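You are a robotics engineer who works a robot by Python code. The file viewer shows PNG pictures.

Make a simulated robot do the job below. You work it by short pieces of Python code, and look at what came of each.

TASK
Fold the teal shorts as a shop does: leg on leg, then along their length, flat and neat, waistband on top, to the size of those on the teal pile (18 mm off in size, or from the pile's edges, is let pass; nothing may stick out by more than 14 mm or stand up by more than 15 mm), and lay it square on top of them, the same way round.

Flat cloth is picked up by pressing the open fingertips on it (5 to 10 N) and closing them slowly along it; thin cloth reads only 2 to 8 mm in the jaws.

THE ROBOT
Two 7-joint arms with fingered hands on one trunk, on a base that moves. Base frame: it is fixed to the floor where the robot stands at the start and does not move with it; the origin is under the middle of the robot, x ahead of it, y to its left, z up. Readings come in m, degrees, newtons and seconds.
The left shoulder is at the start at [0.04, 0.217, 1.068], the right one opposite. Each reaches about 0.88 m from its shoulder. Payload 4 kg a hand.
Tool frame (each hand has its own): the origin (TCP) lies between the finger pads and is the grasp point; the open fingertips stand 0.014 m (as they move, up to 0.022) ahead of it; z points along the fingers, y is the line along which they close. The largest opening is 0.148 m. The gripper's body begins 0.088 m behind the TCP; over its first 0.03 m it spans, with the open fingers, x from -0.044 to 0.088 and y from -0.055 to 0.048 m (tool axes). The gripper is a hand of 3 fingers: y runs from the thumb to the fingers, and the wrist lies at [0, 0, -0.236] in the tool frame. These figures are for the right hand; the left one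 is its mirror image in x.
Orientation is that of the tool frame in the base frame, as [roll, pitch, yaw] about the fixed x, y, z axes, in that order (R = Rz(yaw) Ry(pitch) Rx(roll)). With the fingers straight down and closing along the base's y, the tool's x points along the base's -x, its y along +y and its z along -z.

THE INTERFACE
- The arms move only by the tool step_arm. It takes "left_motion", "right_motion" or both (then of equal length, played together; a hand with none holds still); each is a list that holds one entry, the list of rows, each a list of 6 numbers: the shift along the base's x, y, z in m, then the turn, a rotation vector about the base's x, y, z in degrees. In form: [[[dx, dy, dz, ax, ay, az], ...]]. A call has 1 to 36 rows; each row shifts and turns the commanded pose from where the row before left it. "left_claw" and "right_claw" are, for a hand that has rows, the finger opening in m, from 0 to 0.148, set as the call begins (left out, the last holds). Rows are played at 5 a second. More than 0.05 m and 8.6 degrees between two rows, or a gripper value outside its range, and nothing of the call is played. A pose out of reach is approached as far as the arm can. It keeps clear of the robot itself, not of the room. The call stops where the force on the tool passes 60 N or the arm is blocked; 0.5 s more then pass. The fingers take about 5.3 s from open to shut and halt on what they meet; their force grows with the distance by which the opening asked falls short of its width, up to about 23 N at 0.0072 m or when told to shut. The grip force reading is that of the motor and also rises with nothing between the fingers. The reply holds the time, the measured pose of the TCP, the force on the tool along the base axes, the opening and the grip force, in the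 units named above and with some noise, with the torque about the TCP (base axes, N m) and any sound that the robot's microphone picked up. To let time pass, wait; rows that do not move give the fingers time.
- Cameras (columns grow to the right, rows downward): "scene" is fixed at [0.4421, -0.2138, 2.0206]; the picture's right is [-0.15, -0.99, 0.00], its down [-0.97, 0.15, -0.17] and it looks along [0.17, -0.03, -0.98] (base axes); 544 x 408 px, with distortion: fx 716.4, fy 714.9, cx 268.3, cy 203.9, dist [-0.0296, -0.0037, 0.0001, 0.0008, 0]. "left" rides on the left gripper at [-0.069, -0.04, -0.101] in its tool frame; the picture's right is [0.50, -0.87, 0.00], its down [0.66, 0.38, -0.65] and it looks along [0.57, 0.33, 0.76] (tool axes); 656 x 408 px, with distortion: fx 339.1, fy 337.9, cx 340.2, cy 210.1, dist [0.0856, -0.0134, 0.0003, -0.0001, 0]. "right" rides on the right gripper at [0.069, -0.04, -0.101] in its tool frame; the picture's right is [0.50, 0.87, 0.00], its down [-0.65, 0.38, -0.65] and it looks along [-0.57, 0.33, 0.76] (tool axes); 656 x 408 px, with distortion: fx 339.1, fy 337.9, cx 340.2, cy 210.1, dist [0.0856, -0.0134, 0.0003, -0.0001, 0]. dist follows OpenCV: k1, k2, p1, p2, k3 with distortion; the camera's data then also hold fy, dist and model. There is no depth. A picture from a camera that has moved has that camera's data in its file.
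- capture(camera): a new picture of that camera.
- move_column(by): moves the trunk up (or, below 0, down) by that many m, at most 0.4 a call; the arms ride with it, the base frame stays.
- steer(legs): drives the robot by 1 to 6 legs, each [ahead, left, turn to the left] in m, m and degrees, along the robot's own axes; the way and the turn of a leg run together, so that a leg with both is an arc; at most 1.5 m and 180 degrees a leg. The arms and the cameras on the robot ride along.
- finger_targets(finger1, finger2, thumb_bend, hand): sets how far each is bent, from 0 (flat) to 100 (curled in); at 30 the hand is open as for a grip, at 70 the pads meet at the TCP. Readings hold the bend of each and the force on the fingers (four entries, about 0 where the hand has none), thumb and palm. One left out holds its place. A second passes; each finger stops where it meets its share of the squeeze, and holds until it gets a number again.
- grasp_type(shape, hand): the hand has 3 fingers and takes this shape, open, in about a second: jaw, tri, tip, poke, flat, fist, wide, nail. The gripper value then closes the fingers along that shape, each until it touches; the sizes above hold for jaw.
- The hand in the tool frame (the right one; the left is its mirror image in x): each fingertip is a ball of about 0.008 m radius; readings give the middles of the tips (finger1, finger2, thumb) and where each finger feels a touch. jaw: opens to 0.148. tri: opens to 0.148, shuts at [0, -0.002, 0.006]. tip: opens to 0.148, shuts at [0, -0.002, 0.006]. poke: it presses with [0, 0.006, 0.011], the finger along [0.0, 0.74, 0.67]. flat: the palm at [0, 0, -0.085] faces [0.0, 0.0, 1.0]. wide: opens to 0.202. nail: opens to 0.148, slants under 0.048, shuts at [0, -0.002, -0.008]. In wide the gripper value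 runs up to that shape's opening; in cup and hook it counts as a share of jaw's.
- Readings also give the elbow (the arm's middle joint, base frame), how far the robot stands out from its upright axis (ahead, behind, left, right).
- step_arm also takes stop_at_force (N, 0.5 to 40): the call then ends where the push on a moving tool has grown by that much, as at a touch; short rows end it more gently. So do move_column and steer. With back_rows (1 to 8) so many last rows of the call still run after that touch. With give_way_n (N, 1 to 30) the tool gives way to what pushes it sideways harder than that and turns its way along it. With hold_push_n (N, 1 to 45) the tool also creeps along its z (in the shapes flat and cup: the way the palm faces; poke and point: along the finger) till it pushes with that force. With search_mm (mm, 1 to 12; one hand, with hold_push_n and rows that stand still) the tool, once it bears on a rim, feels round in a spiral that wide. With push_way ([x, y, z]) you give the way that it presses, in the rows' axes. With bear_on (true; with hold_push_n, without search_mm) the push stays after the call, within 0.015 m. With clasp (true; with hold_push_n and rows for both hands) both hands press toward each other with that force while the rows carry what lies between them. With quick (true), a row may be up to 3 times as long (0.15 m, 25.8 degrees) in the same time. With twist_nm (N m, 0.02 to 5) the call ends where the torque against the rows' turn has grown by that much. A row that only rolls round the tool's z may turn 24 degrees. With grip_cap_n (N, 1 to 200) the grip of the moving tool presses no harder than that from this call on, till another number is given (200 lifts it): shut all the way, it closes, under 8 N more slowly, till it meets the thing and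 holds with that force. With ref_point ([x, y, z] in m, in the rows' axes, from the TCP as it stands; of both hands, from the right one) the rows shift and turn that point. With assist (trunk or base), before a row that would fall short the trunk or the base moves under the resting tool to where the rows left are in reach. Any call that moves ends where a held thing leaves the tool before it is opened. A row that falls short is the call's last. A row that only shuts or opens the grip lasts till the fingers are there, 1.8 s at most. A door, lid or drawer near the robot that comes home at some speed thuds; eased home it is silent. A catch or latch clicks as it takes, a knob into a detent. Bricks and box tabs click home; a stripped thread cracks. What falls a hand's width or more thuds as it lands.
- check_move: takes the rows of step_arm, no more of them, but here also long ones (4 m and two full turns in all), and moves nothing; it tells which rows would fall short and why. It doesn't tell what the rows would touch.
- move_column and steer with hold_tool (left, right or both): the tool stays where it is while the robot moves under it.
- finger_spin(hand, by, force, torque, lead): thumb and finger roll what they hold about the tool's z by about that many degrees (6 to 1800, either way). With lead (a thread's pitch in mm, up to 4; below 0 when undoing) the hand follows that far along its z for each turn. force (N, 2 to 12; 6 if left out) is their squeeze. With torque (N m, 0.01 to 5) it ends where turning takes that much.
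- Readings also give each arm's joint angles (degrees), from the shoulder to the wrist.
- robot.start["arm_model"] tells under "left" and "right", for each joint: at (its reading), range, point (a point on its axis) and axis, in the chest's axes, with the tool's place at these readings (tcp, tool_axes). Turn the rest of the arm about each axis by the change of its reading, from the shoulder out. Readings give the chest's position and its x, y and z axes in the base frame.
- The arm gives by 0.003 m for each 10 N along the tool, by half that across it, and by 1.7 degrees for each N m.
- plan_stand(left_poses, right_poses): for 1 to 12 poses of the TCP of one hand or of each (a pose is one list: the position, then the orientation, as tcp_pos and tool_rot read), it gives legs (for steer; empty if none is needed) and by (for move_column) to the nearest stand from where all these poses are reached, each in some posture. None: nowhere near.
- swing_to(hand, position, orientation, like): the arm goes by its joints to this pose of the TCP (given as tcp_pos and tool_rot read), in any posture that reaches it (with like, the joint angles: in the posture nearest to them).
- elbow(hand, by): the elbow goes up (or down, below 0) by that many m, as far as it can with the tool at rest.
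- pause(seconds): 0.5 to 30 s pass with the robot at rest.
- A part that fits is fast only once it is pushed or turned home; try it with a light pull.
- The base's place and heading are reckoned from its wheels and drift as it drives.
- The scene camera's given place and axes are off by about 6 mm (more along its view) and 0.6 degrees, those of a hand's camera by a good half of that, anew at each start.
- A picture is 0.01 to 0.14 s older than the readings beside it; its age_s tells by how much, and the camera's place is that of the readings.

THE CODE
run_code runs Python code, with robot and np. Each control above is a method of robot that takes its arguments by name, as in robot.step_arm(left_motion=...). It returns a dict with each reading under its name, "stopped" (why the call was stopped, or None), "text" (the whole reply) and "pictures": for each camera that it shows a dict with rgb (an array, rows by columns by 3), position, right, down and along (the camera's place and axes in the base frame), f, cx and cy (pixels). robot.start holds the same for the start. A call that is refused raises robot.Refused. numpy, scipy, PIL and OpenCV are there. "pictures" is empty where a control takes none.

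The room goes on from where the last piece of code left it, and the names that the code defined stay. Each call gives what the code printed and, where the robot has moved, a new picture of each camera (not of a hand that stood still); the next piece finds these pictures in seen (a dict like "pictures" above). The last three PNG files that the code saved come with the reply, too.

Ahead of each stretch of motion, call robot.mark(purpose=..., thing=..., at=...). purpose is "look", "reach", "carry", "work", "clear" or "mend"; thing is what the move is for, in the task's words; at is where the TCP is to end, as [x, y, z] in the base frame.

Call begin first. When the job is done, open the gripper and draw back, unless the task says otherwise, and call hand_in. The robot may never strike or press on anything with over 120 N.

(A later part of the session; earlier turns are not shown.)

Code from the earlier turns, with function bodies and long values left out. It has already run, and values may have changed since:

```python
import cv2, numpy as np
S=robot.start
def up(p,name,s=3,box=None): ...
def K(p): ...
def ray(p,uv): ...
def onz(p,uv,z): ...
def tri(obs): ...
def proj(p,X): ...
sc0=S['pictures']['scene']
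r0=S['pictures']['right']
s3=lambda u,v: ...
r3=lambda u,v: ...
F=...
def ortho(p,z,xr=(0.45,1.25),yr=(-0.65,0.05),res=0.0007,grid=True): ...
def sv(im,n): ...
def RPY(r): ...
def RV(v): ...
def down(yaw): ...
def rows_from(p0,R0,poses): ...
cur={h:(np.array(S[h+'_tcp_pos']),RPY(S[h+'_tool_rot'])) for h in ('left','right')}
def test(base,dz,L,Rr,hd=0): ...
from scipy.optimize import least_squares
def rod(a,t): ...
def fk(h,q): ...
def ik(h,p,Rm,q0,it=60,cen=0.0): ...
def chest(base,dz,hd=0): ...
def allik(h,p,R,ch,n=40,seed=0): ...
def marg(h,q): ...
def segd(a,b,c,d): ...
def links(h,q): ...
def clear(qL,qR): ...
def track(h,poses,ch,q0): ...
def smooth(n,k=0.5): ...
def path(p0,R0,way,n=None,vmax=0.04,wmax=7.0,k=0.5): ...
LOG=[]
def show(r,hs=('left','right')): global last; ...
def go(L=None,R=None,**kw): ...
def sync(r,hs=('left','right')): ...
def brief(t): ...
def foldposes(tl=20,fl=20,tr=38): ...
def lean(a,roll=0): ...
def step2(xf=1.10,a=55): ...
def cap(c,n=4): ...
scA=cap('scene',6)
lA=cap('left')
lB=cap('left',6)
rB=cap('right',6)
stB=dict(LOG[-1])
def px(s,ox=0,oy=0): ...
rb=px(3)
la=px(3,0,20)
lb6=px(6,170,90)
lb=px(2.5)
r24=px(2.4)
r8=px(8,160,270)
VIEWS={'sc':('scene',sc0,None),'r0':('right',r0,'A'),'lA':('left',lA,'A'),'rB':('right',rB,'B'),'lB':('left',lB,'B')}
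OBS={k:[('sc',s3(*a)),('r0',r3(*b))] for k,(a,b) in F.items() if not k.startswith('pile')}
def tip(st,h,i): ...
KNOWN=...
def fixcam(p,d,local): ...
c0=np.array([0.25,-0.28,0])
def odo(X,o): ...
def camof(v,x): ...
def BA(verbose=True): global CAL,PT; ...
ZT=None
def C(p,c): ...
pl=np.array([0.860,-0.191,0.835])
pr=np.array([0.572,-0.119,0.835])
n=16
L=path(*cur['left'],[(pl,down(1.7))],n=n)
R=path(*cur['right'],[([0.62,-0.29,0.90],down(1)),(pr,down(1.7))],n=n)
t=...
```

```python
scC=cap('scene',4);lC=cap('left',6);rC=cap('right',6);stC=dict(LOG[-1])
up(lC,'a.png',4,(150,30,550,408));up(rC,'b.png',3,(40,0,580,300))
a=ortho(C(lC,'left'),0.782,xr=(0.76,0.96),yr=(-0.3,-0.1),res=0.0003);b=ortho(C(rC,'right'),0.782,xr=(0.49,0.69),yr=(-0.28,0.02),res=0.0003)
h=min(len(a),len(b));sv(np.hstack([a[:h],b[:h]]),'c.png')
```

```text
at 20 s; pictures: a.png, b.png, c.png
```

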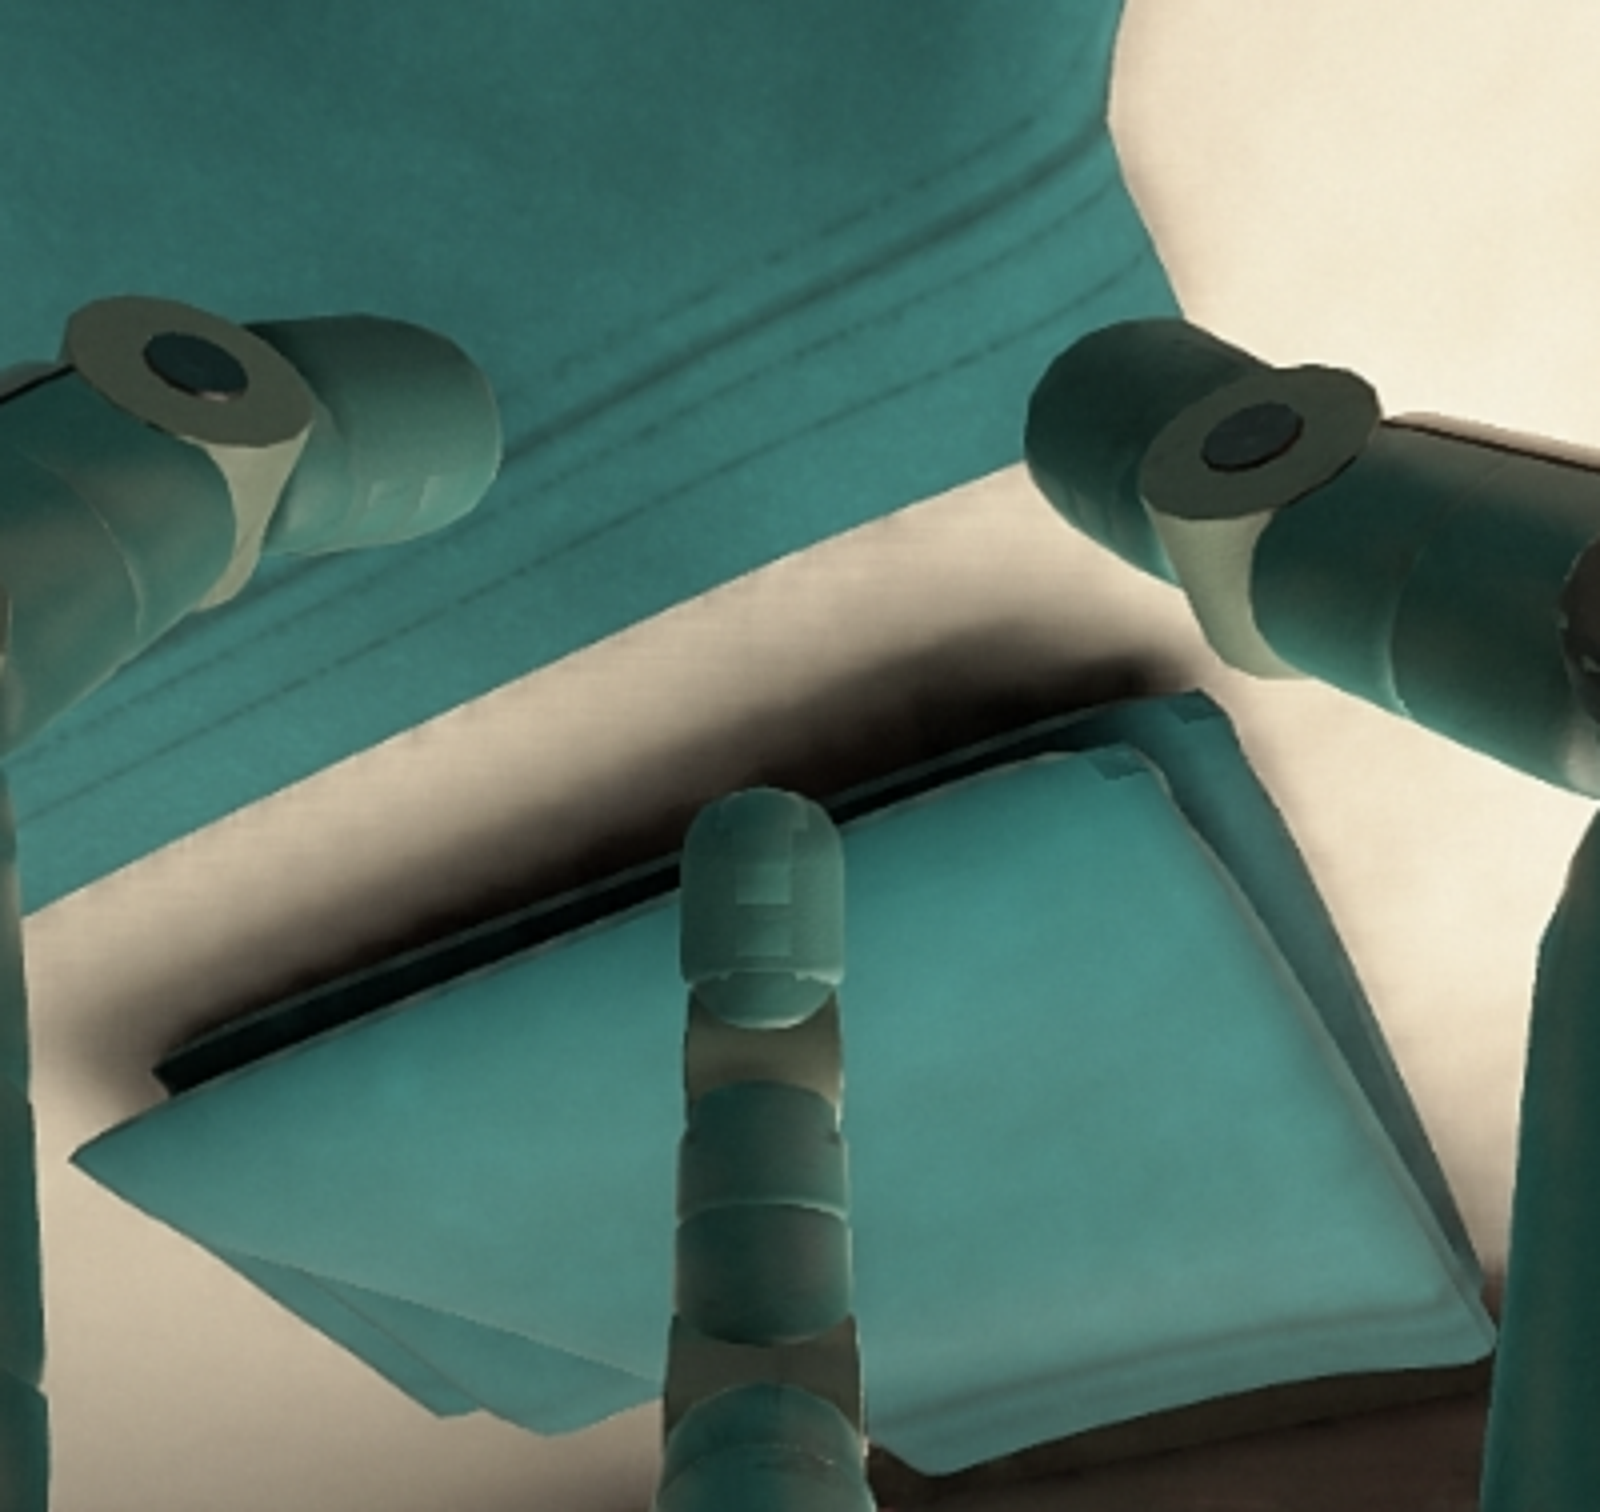

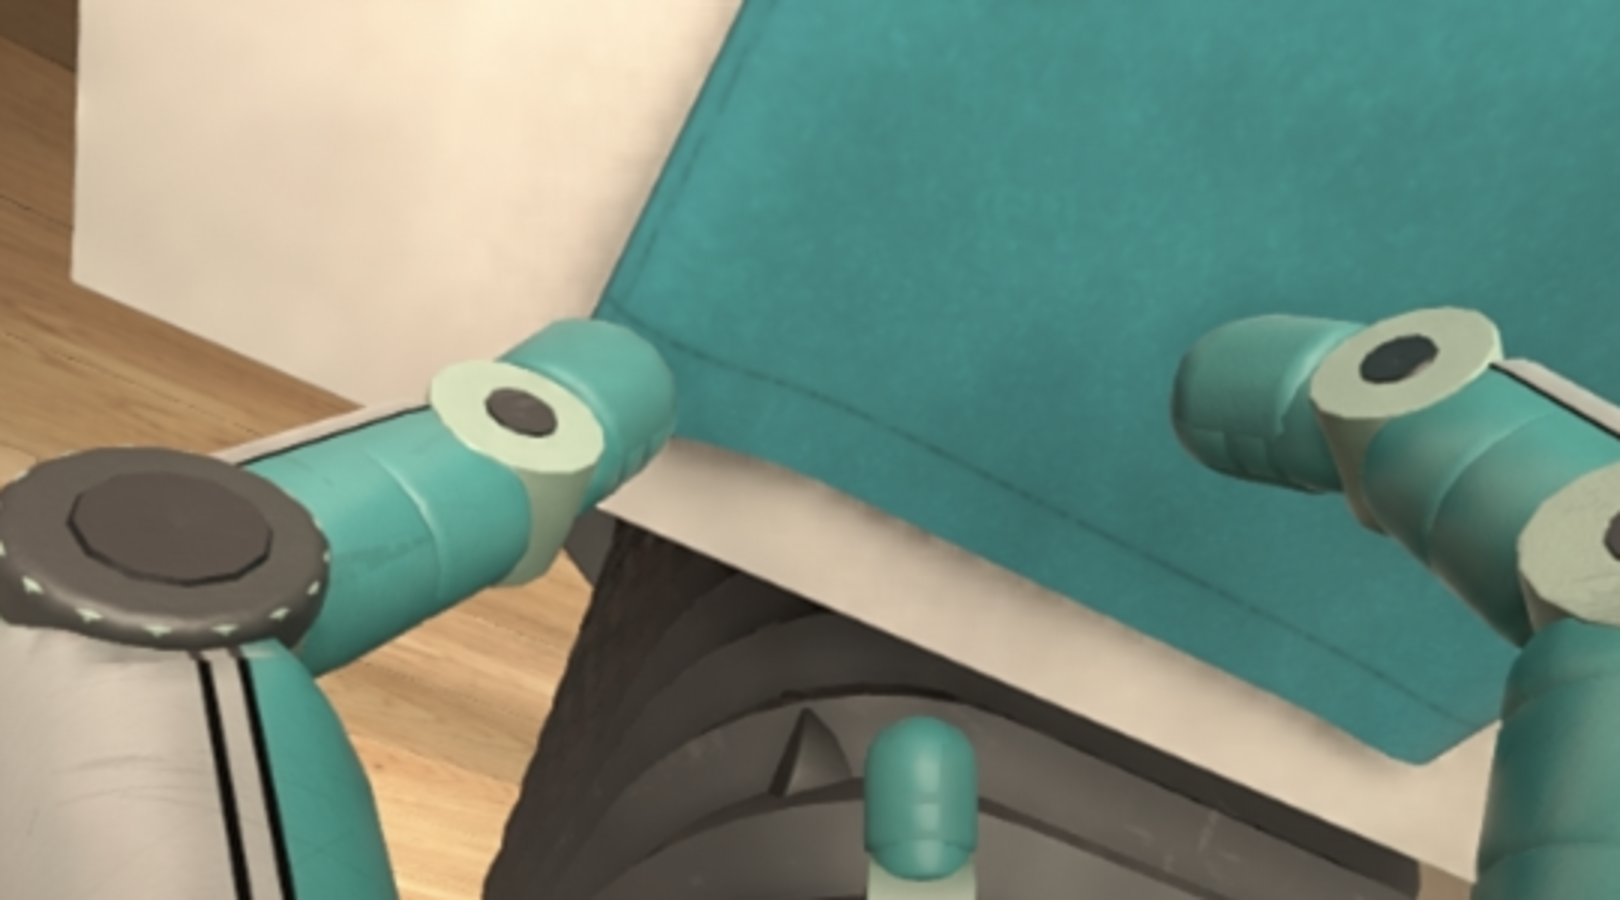

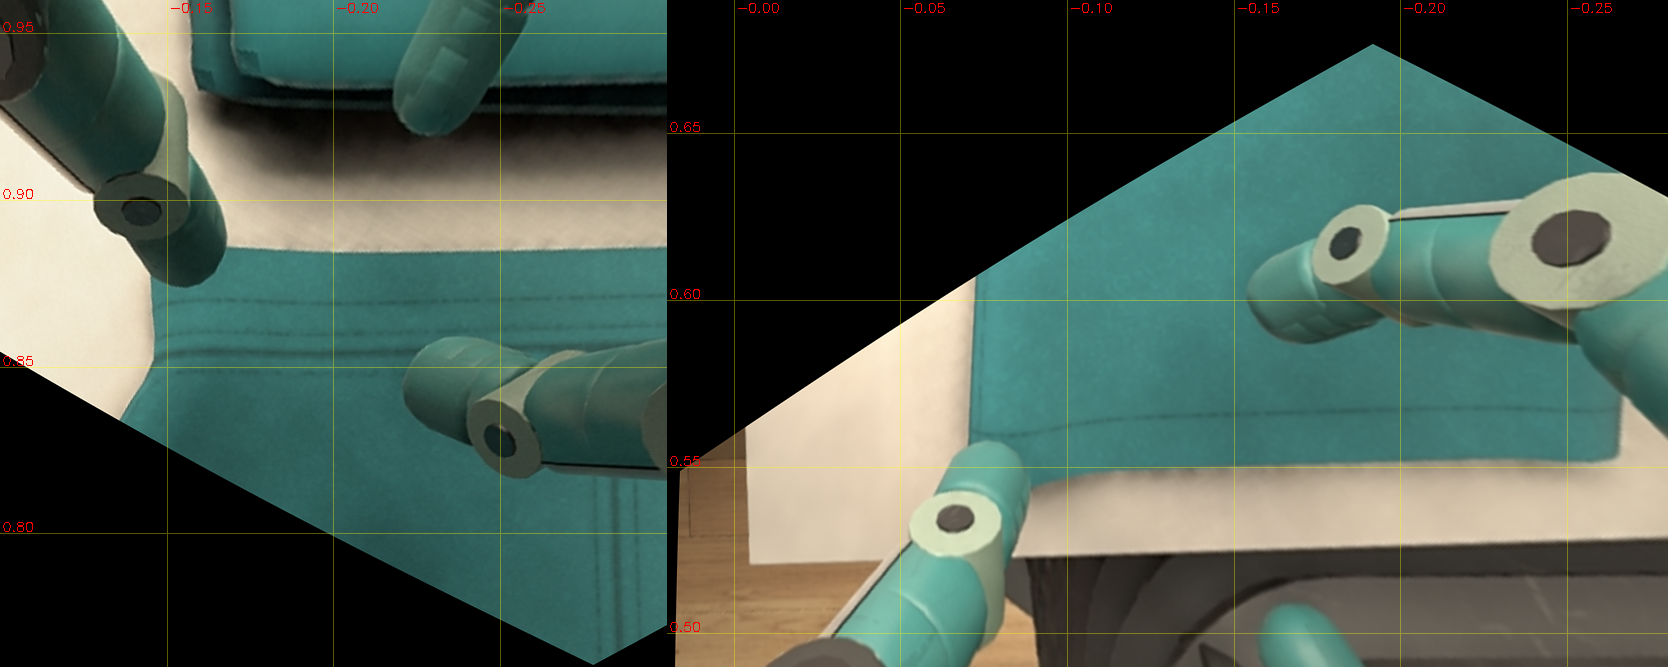

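```python
lc4=px(4,150,30);rc3=px(3,40,0)
VIEWS['lC']=('left',lC,'B');VIEWS['rC']=('right',rC,'B')
OBS['wLb'].append(('lC',lc4(1108,125)));OBS['tabL'].append(('rC',rc3(71,280)));OBS['hemLi'].append(('rC',rc3(1425,767)))
OBS['pHem1'].append(('lC',lc4(441,1418)));OBS['pHem2'].append(('lC',lc4(547,1437)));OBS['pWL'].append(('lC',lc4(1496,1352)))
OBS['pWR']=[('r0',r8(388,660)),('lC',lc4(925,1475))]
OBS['pNR']=[('lB',lb6(140,1040)),('lC',lc4(70,1159))]
OBS['pNLtop']=[('lB',lb6(1000,524)),('lC',lc4(1135,746))]
BA()
robot.mark(purpose='reach',thing='teal shorts, waistband and hem corners of the left side',at=[0.572,-0.119,0.79])
r=robot.finger_targets(finger1=68,finger2=68,thumb_bend=51,hand='left');show(r,['left'])
r=robot.finger_targets(finger1=68,finger2=68,hand='right');show(r,['right'])
```

```text
res wR r0 [-0.4 -2.5]
  res seam r0 [-1.3  0.4]
  res seam lA [ 1.8 -0.3]
  known A [-2.4 -0.5]
  known A [0.5 1.3]
  known A [1.5 1.2]
  known B [0.2 0.2]
  known B [-0.7  0.4]
  known B [ 0.2 -0.7]
[-0.0004 -0.0042 -0.008   0.0025 -0.6867  0.1772 -0.0004  0.0016  0.0061
 -0.1448  0.1933  0.052  -0.0023  0.0006 -0.002   0.0268 -0.1448  0.0816
  0.0001 -0.0021  0.0903]
hemLo [ 0.5485 -0.0723  0.786 ]
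hemLi [ 0.5536 -0.2644  0.7836]
hemRi [ 0.5553 -0.3208  0.7852]
hemRo [ 0.5626 -0.5127  0.7869]
crotch [ 0.6851 -0.2881  0.7813]
wL [ 0.8813 -0.1459  0.7857]
wR [ 0.8912 -0.4139  0.7881]
tabL [ 0.5174 -0.003   0.7784]
seam [ 0.8528 -0.2842  0.785 ]
tabR [ 0.5357 -0.5833  0.7782]
wLb [ 0.8518 -0.1467  0.7847]
ging [ 0.6537 -0.6095  0.7798]
green [ 0.6245 -0.5886  0.7748]
neckL [0.8122 0.1642 0.7858]
neckR [0.816  0.0944 0.7825]
knob [0.9902 0.138  0.8183]
pHem1 [ 1.0454 -0.3753  0.7992]
pHem2 [ 1.062  -0.3577  0.801 ]
pWL [ 1.111  -0.1598  0.8044]
pNL [ 0.9313 -0.1596  0.7865]
pWR [ 1.1142 -0.2862  0.8054]
pNR [ 0.9256 -0.3628  0.8015]
pNLtop [ 0.9205 -0.1696  0.8023]
t 21.2 stopped None base [0.2554, -0.2845, 0.3] chest [0.2578, -0.2848, 1.0659]
left [0.8589, -0.1906, 0.8362] [-179.9, -0.1, 1.6] F [-0.7, 0.9, 0.4] w 0.0352 gf 0.1 bend [67.0, 67.0, 51.0] ff [0.1, 0.0, 0.0, 0.1, 0.0, 0.0]
   tips [[-0.0106, 0.0061, 0.0064], [0.0109, 0.0057, 0.0063], [-0.0003, -0.0436, 0.0064]] q [86.6, 15.0, -80.9, 65.4, -136.6, 118.1, 101.2] elb [0.651, -0.001, 1.05]
t 22.5 stopped None base [0.2554, -0.2845, 0.3] chest [0.2578, -0.2848, 1.0659]
right [0.5725, -0.1193, 0.8349] [179.9, 0.2, 1.8] F [0.1, -0.5, 0.1] w 0.0352 gf 0.1 bend [67.0, 67.0, 51.0] ff [0.1, 0.0, 0.0, 0.0, 0.0, 0.0]
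   tips [[0.0112, 0.006, 0.0063], [-0.011, 0.0063, 0.0061], [0.0002, -0.0432, 0.0065]] q [94.9, -13.0, -93.2, 98.3, -118.0, 102.8, -12.4] elb [0.641, -0.389, 1.095]
at 23 s; pictures: scene, right, left
```

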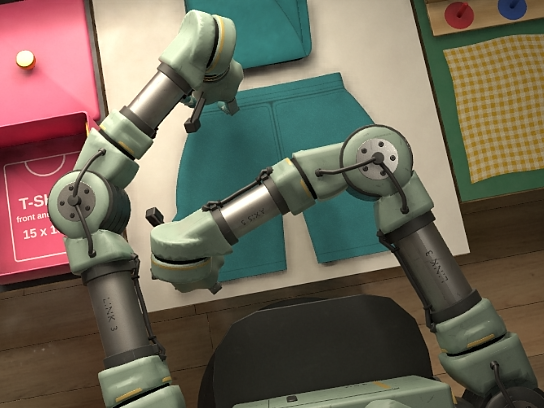

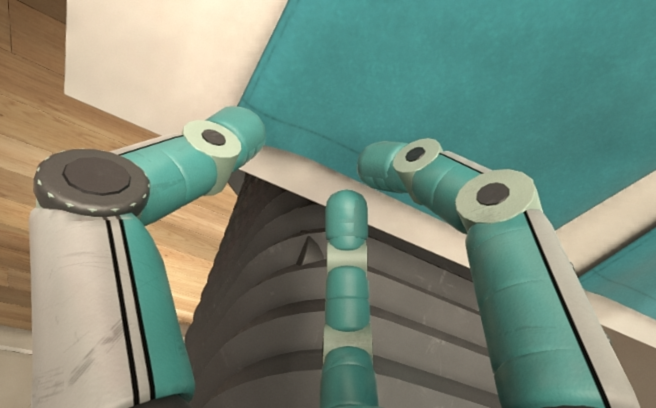

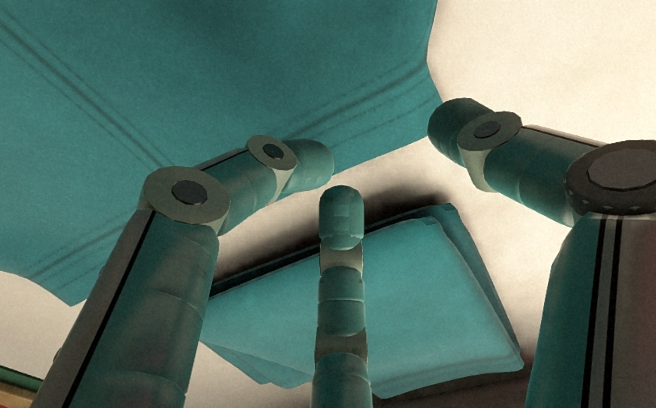

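```python
pl=np.array([0.860,-0.194,0.800]);pr=np.array([0.571,-0.120,0.800])
robot.mark(purpose='reach',thing='teal shorts, waistband and hem corners of the left side',at=[0.571,-0.120,0.793])
r=go(path(*cur['left'],[(pl,down(1.7))],n=4),path(*cur['right'],[(pr,down(1.7))],n=4))
r=go([cur['left']]*6,[cur['right']]*6,hold_push_n=7);print(r['text'])
```

```text
t 23.8 stopped None base [0.2554, -0.2845, 0.3] chest [0.2579, -0.2848, 1.0659]
left [0.8589, -0.1936, 0.8015] [-179.9, 0.0, 1.6] F [-0.5, 0.8, 0.3] w 0.0348 gf 0.1 bend [68.0, 68.0, 51.0] ff [0.1, 0.1, 0.1, 0.1, 0.0, 0.1]
   tips [[-0.0106, 0.0061, 0.0064], [0.0101, 0.0056, 0.0065], [-0.0003, -0.0436, 0.0064]] q [83.0, 14.5, -80.9, 64.9, -137.6, 114.8, 102.7] elb [0.65, -0.004, 1.028]
right [0.5712, -0.1201, 0.8001] [179.9, 0.2, 1.8] F [-0.1, -0.5, 0.5] w 0.0344 gf 0.1 bend [68.0, 68.0, 51.0] ff [0.1, 0.0, 0.0, 0.0, 0.0, 0.0]
   tips [[0.0106, 0.0064, 0.0055], [-0.0098, 0.0057, 0.006], [0.0002, -0.0432, 0.0065]] q [91.4, -13.2, -96.5, 98.5, -120.5, 100.1, -10.7] elb [0.642, -0.388, 1.072]
t 25.1 stopped None base [0.2554, -0.2845, 0.3] chest [0.2565, -0.2853, 1.066]
left [0.859, -0.1946, 0.797] [-180.0, -0.2, 1.6] F [0.2, 0.9, 8.1] w 0.034 gf 0.0 bend [68.0, 68.0, 51.0] ff [0.0, 0.0, 0.1, 0.1, 0.1, 0.0]
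   tips [[-0.0097, 0.0057, 0.0058], [0.01, 0.0054, 0.0056], [-0.0003, -0.0436, 0.0064]] q [82.5, 14.3, -80.8, 64.4, -137.8, 114.1, 102.8] elb [0.65, -0.006, 1.024]
right [0.5713, -0.1203, 0.7966] [179.9, 0.1, 1.7] F [0.1, -1.2, 7.0] w 0.034 gf 0.1 bend [69.0, 69.0, 51.0] ff [0.1, 0.0, 0.1, 0.1, 0.0, 0.1]
   tips [[0.0097, 0.0051, 0.0068], [-0.0101, 0.005, 0.0063], [0.0002, -0.0432, 0.0065]] q [91.0, -13.2, -96.9, 98.2, -120.8, 99.7, -10.7] elb [0.642, -0.388, 1.069]
time_s: 25.1
left_tcp_pos: [0.859, -0.1946, 0.797]
left_tool_rot: [-180.0, -0.2, 1.6]
left_force: [0.2, 0.9, 8.1]
left_mean force: [0.04, 0.7, 4.39]
left_wrist_torque: [-0.16, 0.09, 0.01]
left_grip_width: 0.034
left_finger_force: 0.0
left_shape: fingers
left_bend: [68.0, 68.0, 51.0]
left_finger forces: [0.0, 0.0, 0.1, 0.1, 0.1, 0.0]
left_fingertips: [[-0.0097, 0.0057, 0.0058], [0.01, 0.0054, 0.0056], [-0.0003, -0.0436, 0.0064]]
left_joint angles: [82.5, 14.3, -80.8, 64.4, -137.8, 114.1, 102.8]
left_elbow: [0.65, -0.006, 1.024]
right_tcp_pos: [0.5713, -0.1203, 0.7966]
right_tool_rot: [179.9, 0.1, 1.7]
right_force: [0.1, -1.2, 7.0]
right_mean force: [0.1, -0.75, 4.12]
right_wrist_torque: [0.05, -0.03, 0.02]
right_grip_width: 0.034
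right_finger_force: 0.1
right_shape: fingers
right_bend: [69.0, 69.0, 51.0]
right_finger forces: [0.1, 0.0, 0.1, 0.1, 0.0, 0.1]
right_fingertips: [[0.0097, 0.0051, 0.0068], [-0.0101, 0.005, 0.0063], [0.0002, -0.0432, 0.0065]]
right_joint angles: [91.0, -13.2, -96.9, 98.2, -120.8, 99.7, -10.7]
right_elbow: [0.642, -0.388, 1.069]
left joints allow a turn about the tool's z of: [280.0, -80.0]
right joints allow a turn about the tool's z of: [210.0, -170.0]
trunk travel left (down, up): [-0.237, 0.269]
robot x, y, heading: [0.2554, -0.2845, 0.3]
stands out: [0.66, 0.28, 0.35, 0.28]
chest position: [0.2565, -0.2853, 1.066]
chest axes: [[1.0, 0.0058, -0.0036], [-0.0058, 1.0, -0.0006], [0.0036, 0.0007, 1.0]]
at 25 s; pictures: scene, right, left
```

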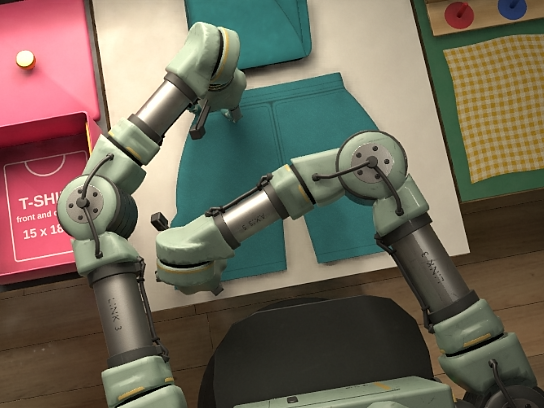

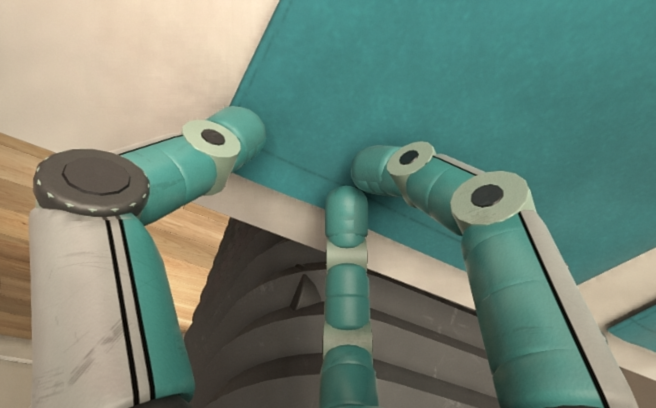

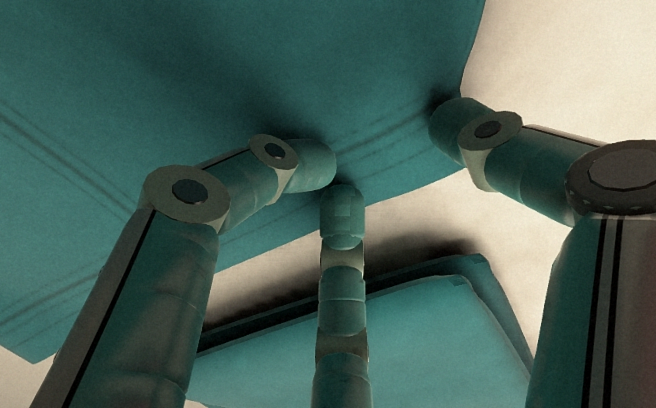

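```python
for l in LOG[-4:]:
    print([l[k] for k in ('left_force','left_wrist_torque','right_force','right_wrist_torque')])
up(seen['left'],'a.png',5,(250,50,520,260));up(seen['right'],'b.png',5,(180,50,450,260))
```

```text
[[-0.7, 0.9, 0.4], [-0.16, -0.11, 0.0], [-0.2, -0.5, 0.0], [0.1, -0.03, 0.01]]
[[-0.5, 0.8, 0.5], [-0.15, -0.08, 0.0], [0.1, -0.5, 0.1], [0.1, 0.02, 0.0]]
[[-0.5, 0.8, 0.3], [-0.16, -0.08, 0.0], [-0.1, -0.5, 0.5], [0.1, 0.0, 0.01]]
[[0.2, 0.9, 8.1], [-0.16, 0.09, 0.01], [0.1, -1.2, 7.0], [0.05, -0.03, 0.02]]
at 25 s; pictures: a.png, b.png
```

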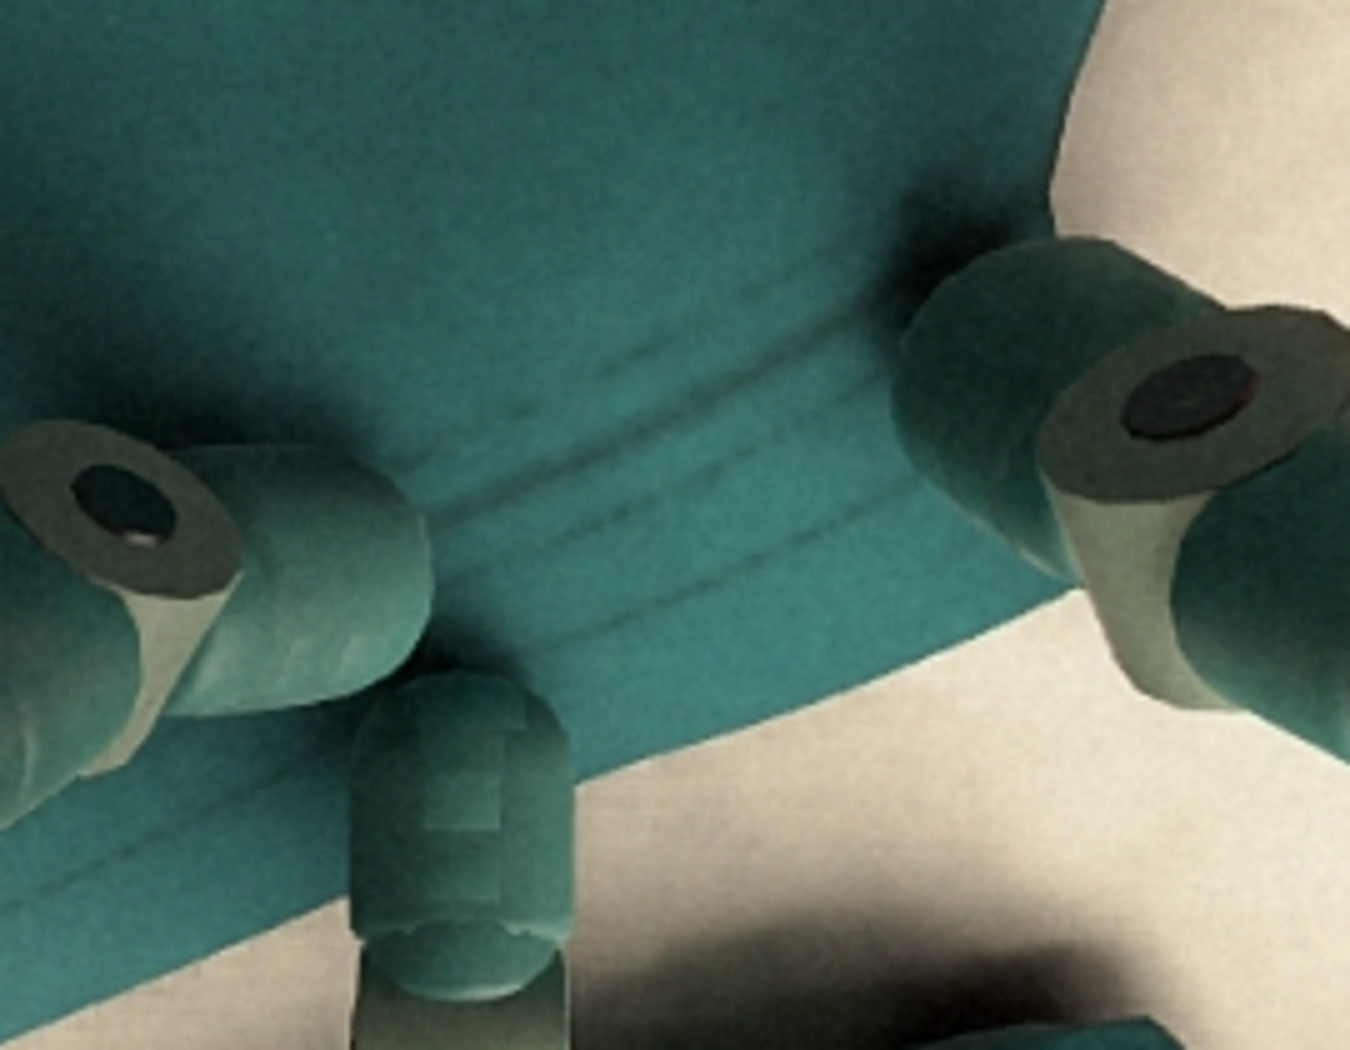

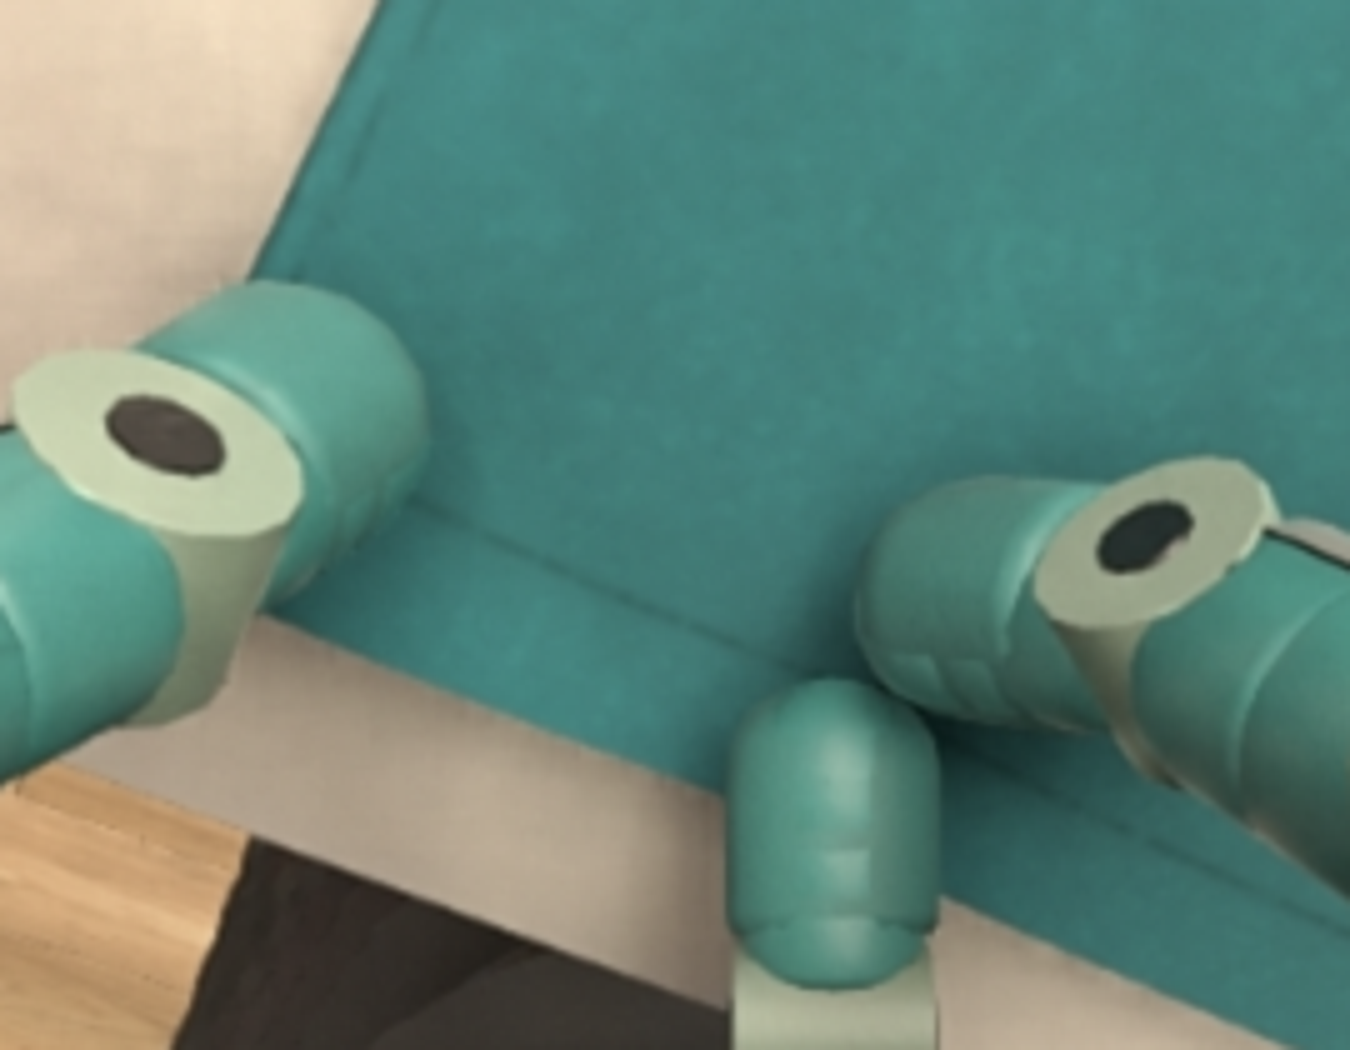

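```python
robot.mark(purpose='work',thing='teal shorts, pinch up the left side edge',at=[0.571,-0.120,0.796])
L=path(*cur['left'],[(cur['left'][0],RV([-1.2,0,0])*cur['left'][1])],n=3);R=path(*cur['right'],[(cur['right'][0],RV([-2,0,0])*cur['right'][1])],n=3)
r=go(L+[L[-1]]*2,R+[R[-1]]*2,hold_push_n=8)
def tq():print([last[k] for k in ('left_force','left_wrist_torque','right_force','right_wrist_torque')])
tq()
```

```text
t 26.4 stopped None base [0.2554, -0.2845, 0.3] chest [0.2564, -0.2852, 1.066]
left [0.8591, -0.1944, 0.797] [179.0, 0.0, 1.6] F [-1.0, 0.8, 7.3] w 0.034 gf 0.0 bend [68.0, 69.0, 51.0] ff [0.0, 0.0, 0.0, 0.1, 0.0, 0.1]
   tips [[-0.0097, 0.0057, 0.0058], [0.01, 0.0054, 0.0056], [-0.0003, -0.0436, 0.0064]] q [82.1, 14.7, -80.0, 64.5, -137.3, 113.6, 102.6] elb [0.649, -0.003, 1.022]
right [0.5713, -0.1198, 0.7967] [178.5, 0.0, 1.7] F [0.2, -0.6, 8.3] w 0.034 gf 0.1 bend [68.0, 69.0, 51.0] ff [0.0, 0.0, 0.0, 0.0, 0.1, 0.0]
   tips [[0.0097, 0.0051, 0.0068], [-0.0093, 0.0048, 0.007], [0.0002, -0.0432, 0.0065]] q [91.6, -14.3, -97.5, 96.9, -120.2, 100.6, -11.4] elb [0.64, -0.381, 1.073]
[[-1.0, 0.8, 7.3], [-0.02, 0.01, 0.02], [0.2, -0.6, 8.3], [0.23, -0.04, 0.0]]
at 26 s; pictures: scene
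```

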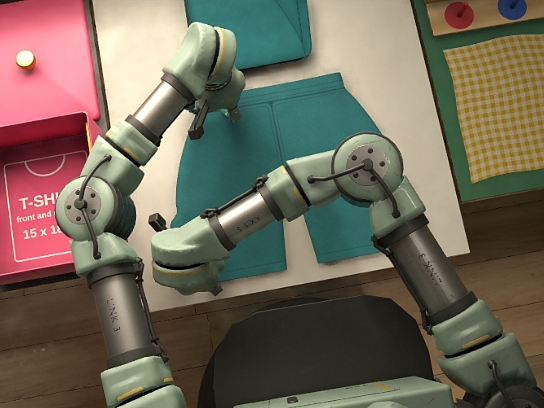

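```python
r=robot.finger_targets(thumb_bend=60,hand='right');show(r,['right']);tq()
r=robot.finger_targets(thumb_bend=60,hand='left');show(r,['left']);tq()
```

```text
t 27.3 stopped None base [0.2554, -0.2845, 0.3] chest [0.2561, -0.2851, 1.066]
right [0.5712, -0.1194, 0.7969] [178.5, -0.1, 1.7] F [0.3, 0.6, 8.1] w 0.0192 gf 0.0 bend [68.0, 68.0, 60.0] ff [0.0, 0.0, 0.0, 0.0, 0.1, 0.0]
   tips [[0.0098, 0.0062, 0.0061], [-0.0096, 0.006, 0.0066], [0.0003, -0.0274, 0.0053]] q [91.6, -14.3, -97.4, 96.9, -120.2, 100.5, -11.4] elb [0.64, -0.381, 1.073]
[[-1.1, 0.2, 8.7], [0.01, 0.01, 0.03], [0.3, 0.6, 8.1], [0.18, -0.03, 0.01]]
t 28.2 stopped None base [0.2554, -0.2845, 0.3] chest [0.2561, -0.285, 1.066]
left [0.8591, -0.1938, 0.7971] [179.0, -0.1, 1.6] F [-1.1, 1.5, 9.1] w 0.0196 gf 0.1 bend [68.0, 68.0, 60.0] ff [0.0, 0.0, 0.0, 0.1, 0.1, 0.0]
   tips [[-0.0097, 0.0057, 0.0058], [0.01, 0.0054, 0.0056], [0.0001, -0.0278, 0.0061]] q [82.1, 14.8, -80.1, 64.5, -137.3, 113.6, 102.6] elb [0.649, -0.003, 1.023]
[[-1.1, 1.5, 9.1], [-0.01, 0.03, 0.03], [-0.1, 0.1, 8.2], [0.25, -0.09, 0.02]]
at 28 s; pictures: scene, right, left
```

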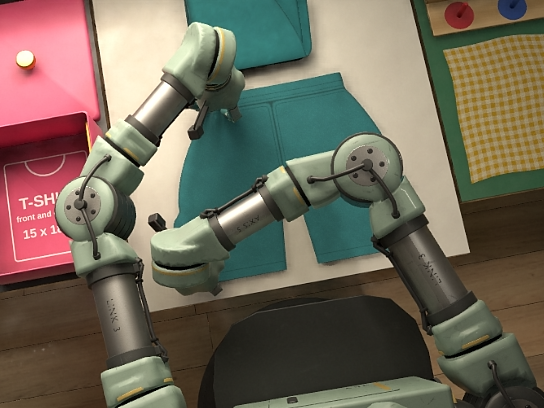

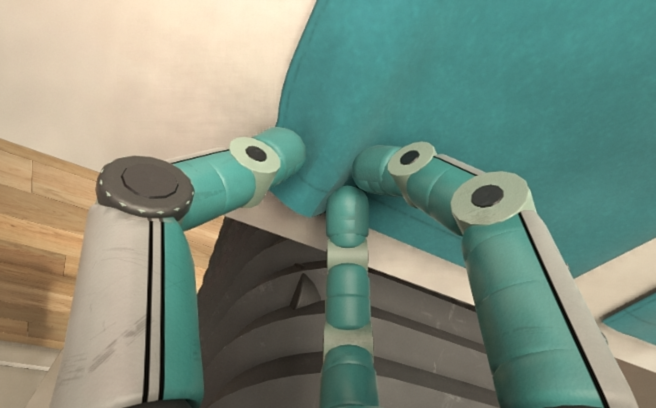

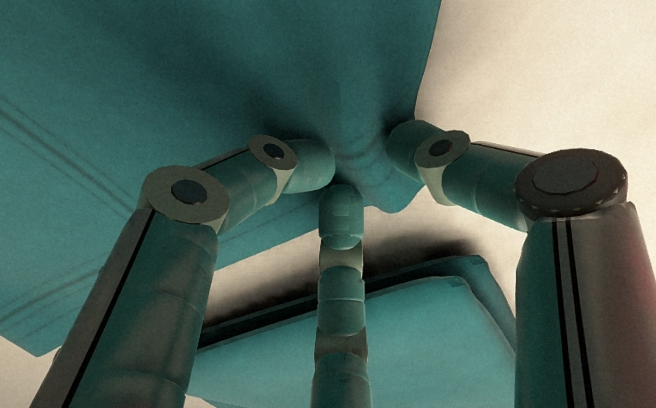

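```python
r=robot.finger_targets(thumb_bend=74,hand='right');show(r,['right']);tq()
r=robot.finger_targets(thumb_bend=74,hand='left');show(r,['left']);tq();print(r['text'])
```

```text
t 29.1 stopped None base [0.2554, -0.2845, 0.3] chest [0.2561, -0.2848, 1.066]
right [0.5712, -0.1188, 0.7972] [178.4, -0.1, 1.8] F [0.2, 1.5, 8.7] w 0.0074 gf 0.0 bend [67.0, 68.0, 69.0] ff [0.0, 0.0, 0.0, 0.1, 0.1, 0.1]
   tips [[0.0101, 0.0103, 0.007], [-0.0076, 0.0083, 0.0068], [0.0003, -0.0098, 0.0062]] q [91.7, -14.4, -97.4, 96.8, -120.1, 100.6, -11.5] elb [0.639, -0.381, 1.073]
[[-0.9, 1.6, 9.1], [-0.04, 0.03, 0.03], [0.2, 1.5, 8.7], [0.17, -0.08, 0.01]]
t 30.3 stopped None base [0.2554, -0.2845, 0.3] chest [0.256, -0.2846, 1.066]
left [0.859, -0.1932, 0.7973] [178.9, -0.1, 1.6] F [-1.8, 3.7, 9.5] w 0.0074 gf 0.1 bend [67.0, 68.0, 68.0] ff [0.0, 0.0, 0.0, 0.0, 0.1, 0.0]
   tips [[-0.0107, 0.0075, 0.0056], [0.0092, 0.0087, 0.0055], [0.0001, -0.0117, 0.0053]] q [82.1, 14.8, -80.0, 64.5, -137.3, 113.6, 102.6] elb [0.649, -0.002, 1.023]
[[-1.8, 3.7, 9.5], [-0.14, 0.0, 0.01], [0.4, 0.4, 8.3], [0.06, -0.04, 0.0]]
time_s: 30.3
left_tcp_pos: [0.859, -0.1932, 0.7973]
left_tool_rot: [178.9, -0.1, 1.6]
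left_force: [-1.8, 3.7, 9.5]
left_mean force: [-1.22, 2.65, 9.3]
left_wrist_torque: [-0.14, 0.0, 0.01]
left_grip_width: 0.0074
left_finger_force: 0.1
left_shape: fingers
left_bend: [67.0, 68.0, 68.0]
left_finger forces: [0.0, 0.0, 0.0, 0.0, 0.1, 0.0]
left_fingertips: [[-0.0107, 0.0075, 0.0056], [0.0092, 0.0087, 0.0055], [0.0001, -0.0117, 0.0053]]
left_joint angles: [82.1, 14.8, -80.0, 64.5, -137.3, 113.6, 102.6]
left_elbow: [0.649, -0.002, 1.023]
right_tcp_pos: [0.571, -0.1192, 0.797]
right_tool_rot: [178.2, -0.1, 1.7]
right_force: [0.4, 0.4, 8.3]
right_mean force: [0.1, 0.43, 8.31]
right_wrist_torque: [0.06, -0.04, 0.0]
right_grip_width: 0.0041
right_finger_force: 0.0
right_shape: fingers
right_bend: [67.0, 68.0, 69.0]
right_finger forces: [0.0, 0.1, 0.0, 0.1, 0.0, 0.0]
right_fingertips: [[0.0105, 0.0088, 0.007], [-0.0083, 0.0095, 0.0064], [0.0001, -0.0071, 0.0056]]
right_joint angles: [91.7, -14.4, -97.5, 96.7, -120.0, 100.7, -11.5]
right_elbow: [0.639, -0.38, 1.073]
trunk travel left (down, up): [-0.237, 0.269]
robot x, y, heading: [0.2554, -0.2845, 0.3]
stands out: [0.66, 0.28, 0.36, 0.28]
chest position: [0.256, -0.2846, 1.066]
chest axes: [[1.0, 0.006, -0.0031], [-0.006, 1.0, -0.0013], [0.0031, 0.0013, 1.0]]
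at 30 s; pictures: scene, right, left
```

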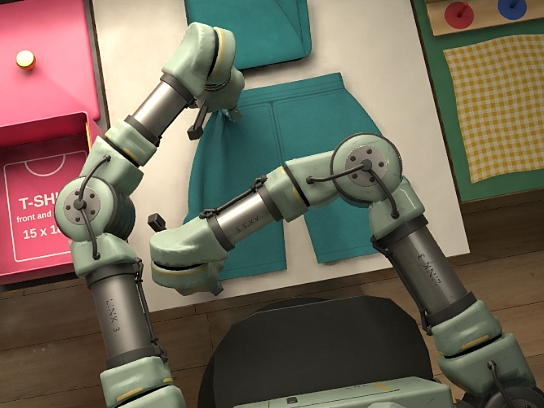

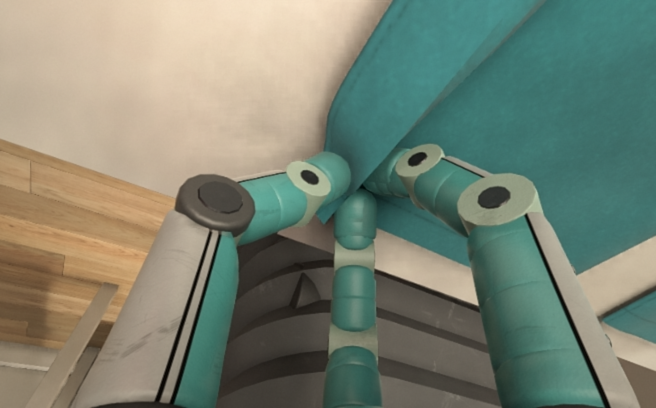

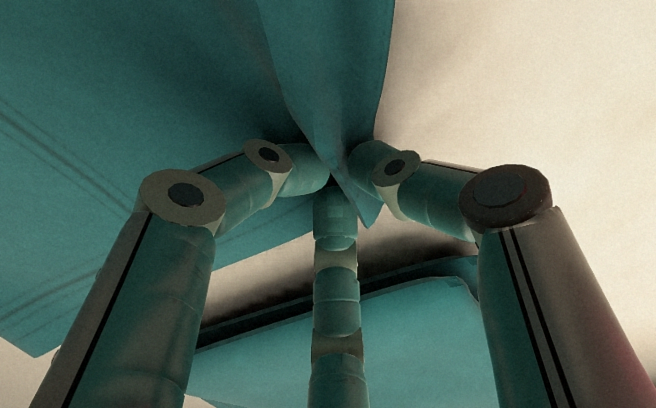

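```python
up(seen['left'],'a.png',5,(220,40,490,260));up(seen['right'],'b.png',5,(220,40,490,260))
sync(last)
ang=np.radians(2.17);O=np.array([0.5555,-0.2925,0]);U=np.array([np.cos(ang),np.sin(ang),0]);V=np.array([-np.sin(ang),np.cos(ang),0]);Z=np.array([0,0,1.])
st={h:cur[h] for h in cur}
def arc(h,th,vend,zend,ztop,tilt,fl):
    p0,R0=st[h];u=(p0-O)@U;v0=(p0-O)@V;s=th/180;c=np.cos(np.radians(th));w=(1-c)/2
    v=v0*(1-w)+vend*w;zb=p0[2]*(1-s)+zend*s;z=zb+(ztop-(p0[2]+zend)/2)*np.sin(np.radians(th))
    k=np.clip((s-0.1)/0.8,0,1);k=k*k*(3-2*k)
    return O+u*U+v*V+z*Z, RV(V*-fl*k)*RV(U*tilt*k)*R0
ths=np.linspace(0,180,25)[1:]
for tl,fl in [(35,25),(30,20),(30,15),(25,15),(25,10),(20,10),(15,5)]:
    L=[arc('left',t,-0.093,0.806,0.862,tl,fl) for t in ths];R=[arc('right',t,-0.179,0.807,0.945,46,0) for t in ths]
    print(tl,fl,brief(robot.check_move(left_motion=[rows_from(*cur['left'],L)],right_motion=[rows_from(*cur['right'],R)])['text']))
```

```text
35 25 left hand would fall short: row 18, 19, 20, 21, 22, 23 (row 18: joint 2, 5 at its end (1 is at the shoulder); short by 0.01 m and 2.0 degrees; no clear posture reaches th
30 20 left hand would fall short: row 18, 19, 20, 21, 23 (row 18: joint 2 at its end (1 is at the shoulder); short by 0.005 m and 1.0 degrees; no clear posture reaches the last
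30 15 left hand would fall short: row 17, 18, 19, 20, 21, 23 (row 17: joint 2 at its end (1 is at the shoulder); short by 0.005 m and 1.0 degrees; no clear posture reaches the 
25 15 left hand would fall short: row 19, 20, 21, 23 (row 19: joint 2 at its end (1 is at the shoulder); short by 0.009 m and 1.0 degrees; no clear posture reaches the last pos
25 10 left hand would fall short: row 17, 18, 19, 20, 21, 23 (row 17: joint 2 at its end (1 is at the shoulder); short by 0.005 m and 1.0 degrees; no clear posture reaches the 
20 10 left hand would fall short: row 19, 20, 21, 23 (row 19: joint 2 at its end (1 is at the shoulder); short by 0.008 m and 1.0 degrees; no clear posture reaches the last pos
15 5 left hand would fall short: row 19, 20, 22 (row 19: joint 2 at its end (1 is at the shoulder); short by 0.01 m and 1.0 degrees; no clear posture reaches the last pose fro
at 30 s; pictures: scene, a.png, b.png
```

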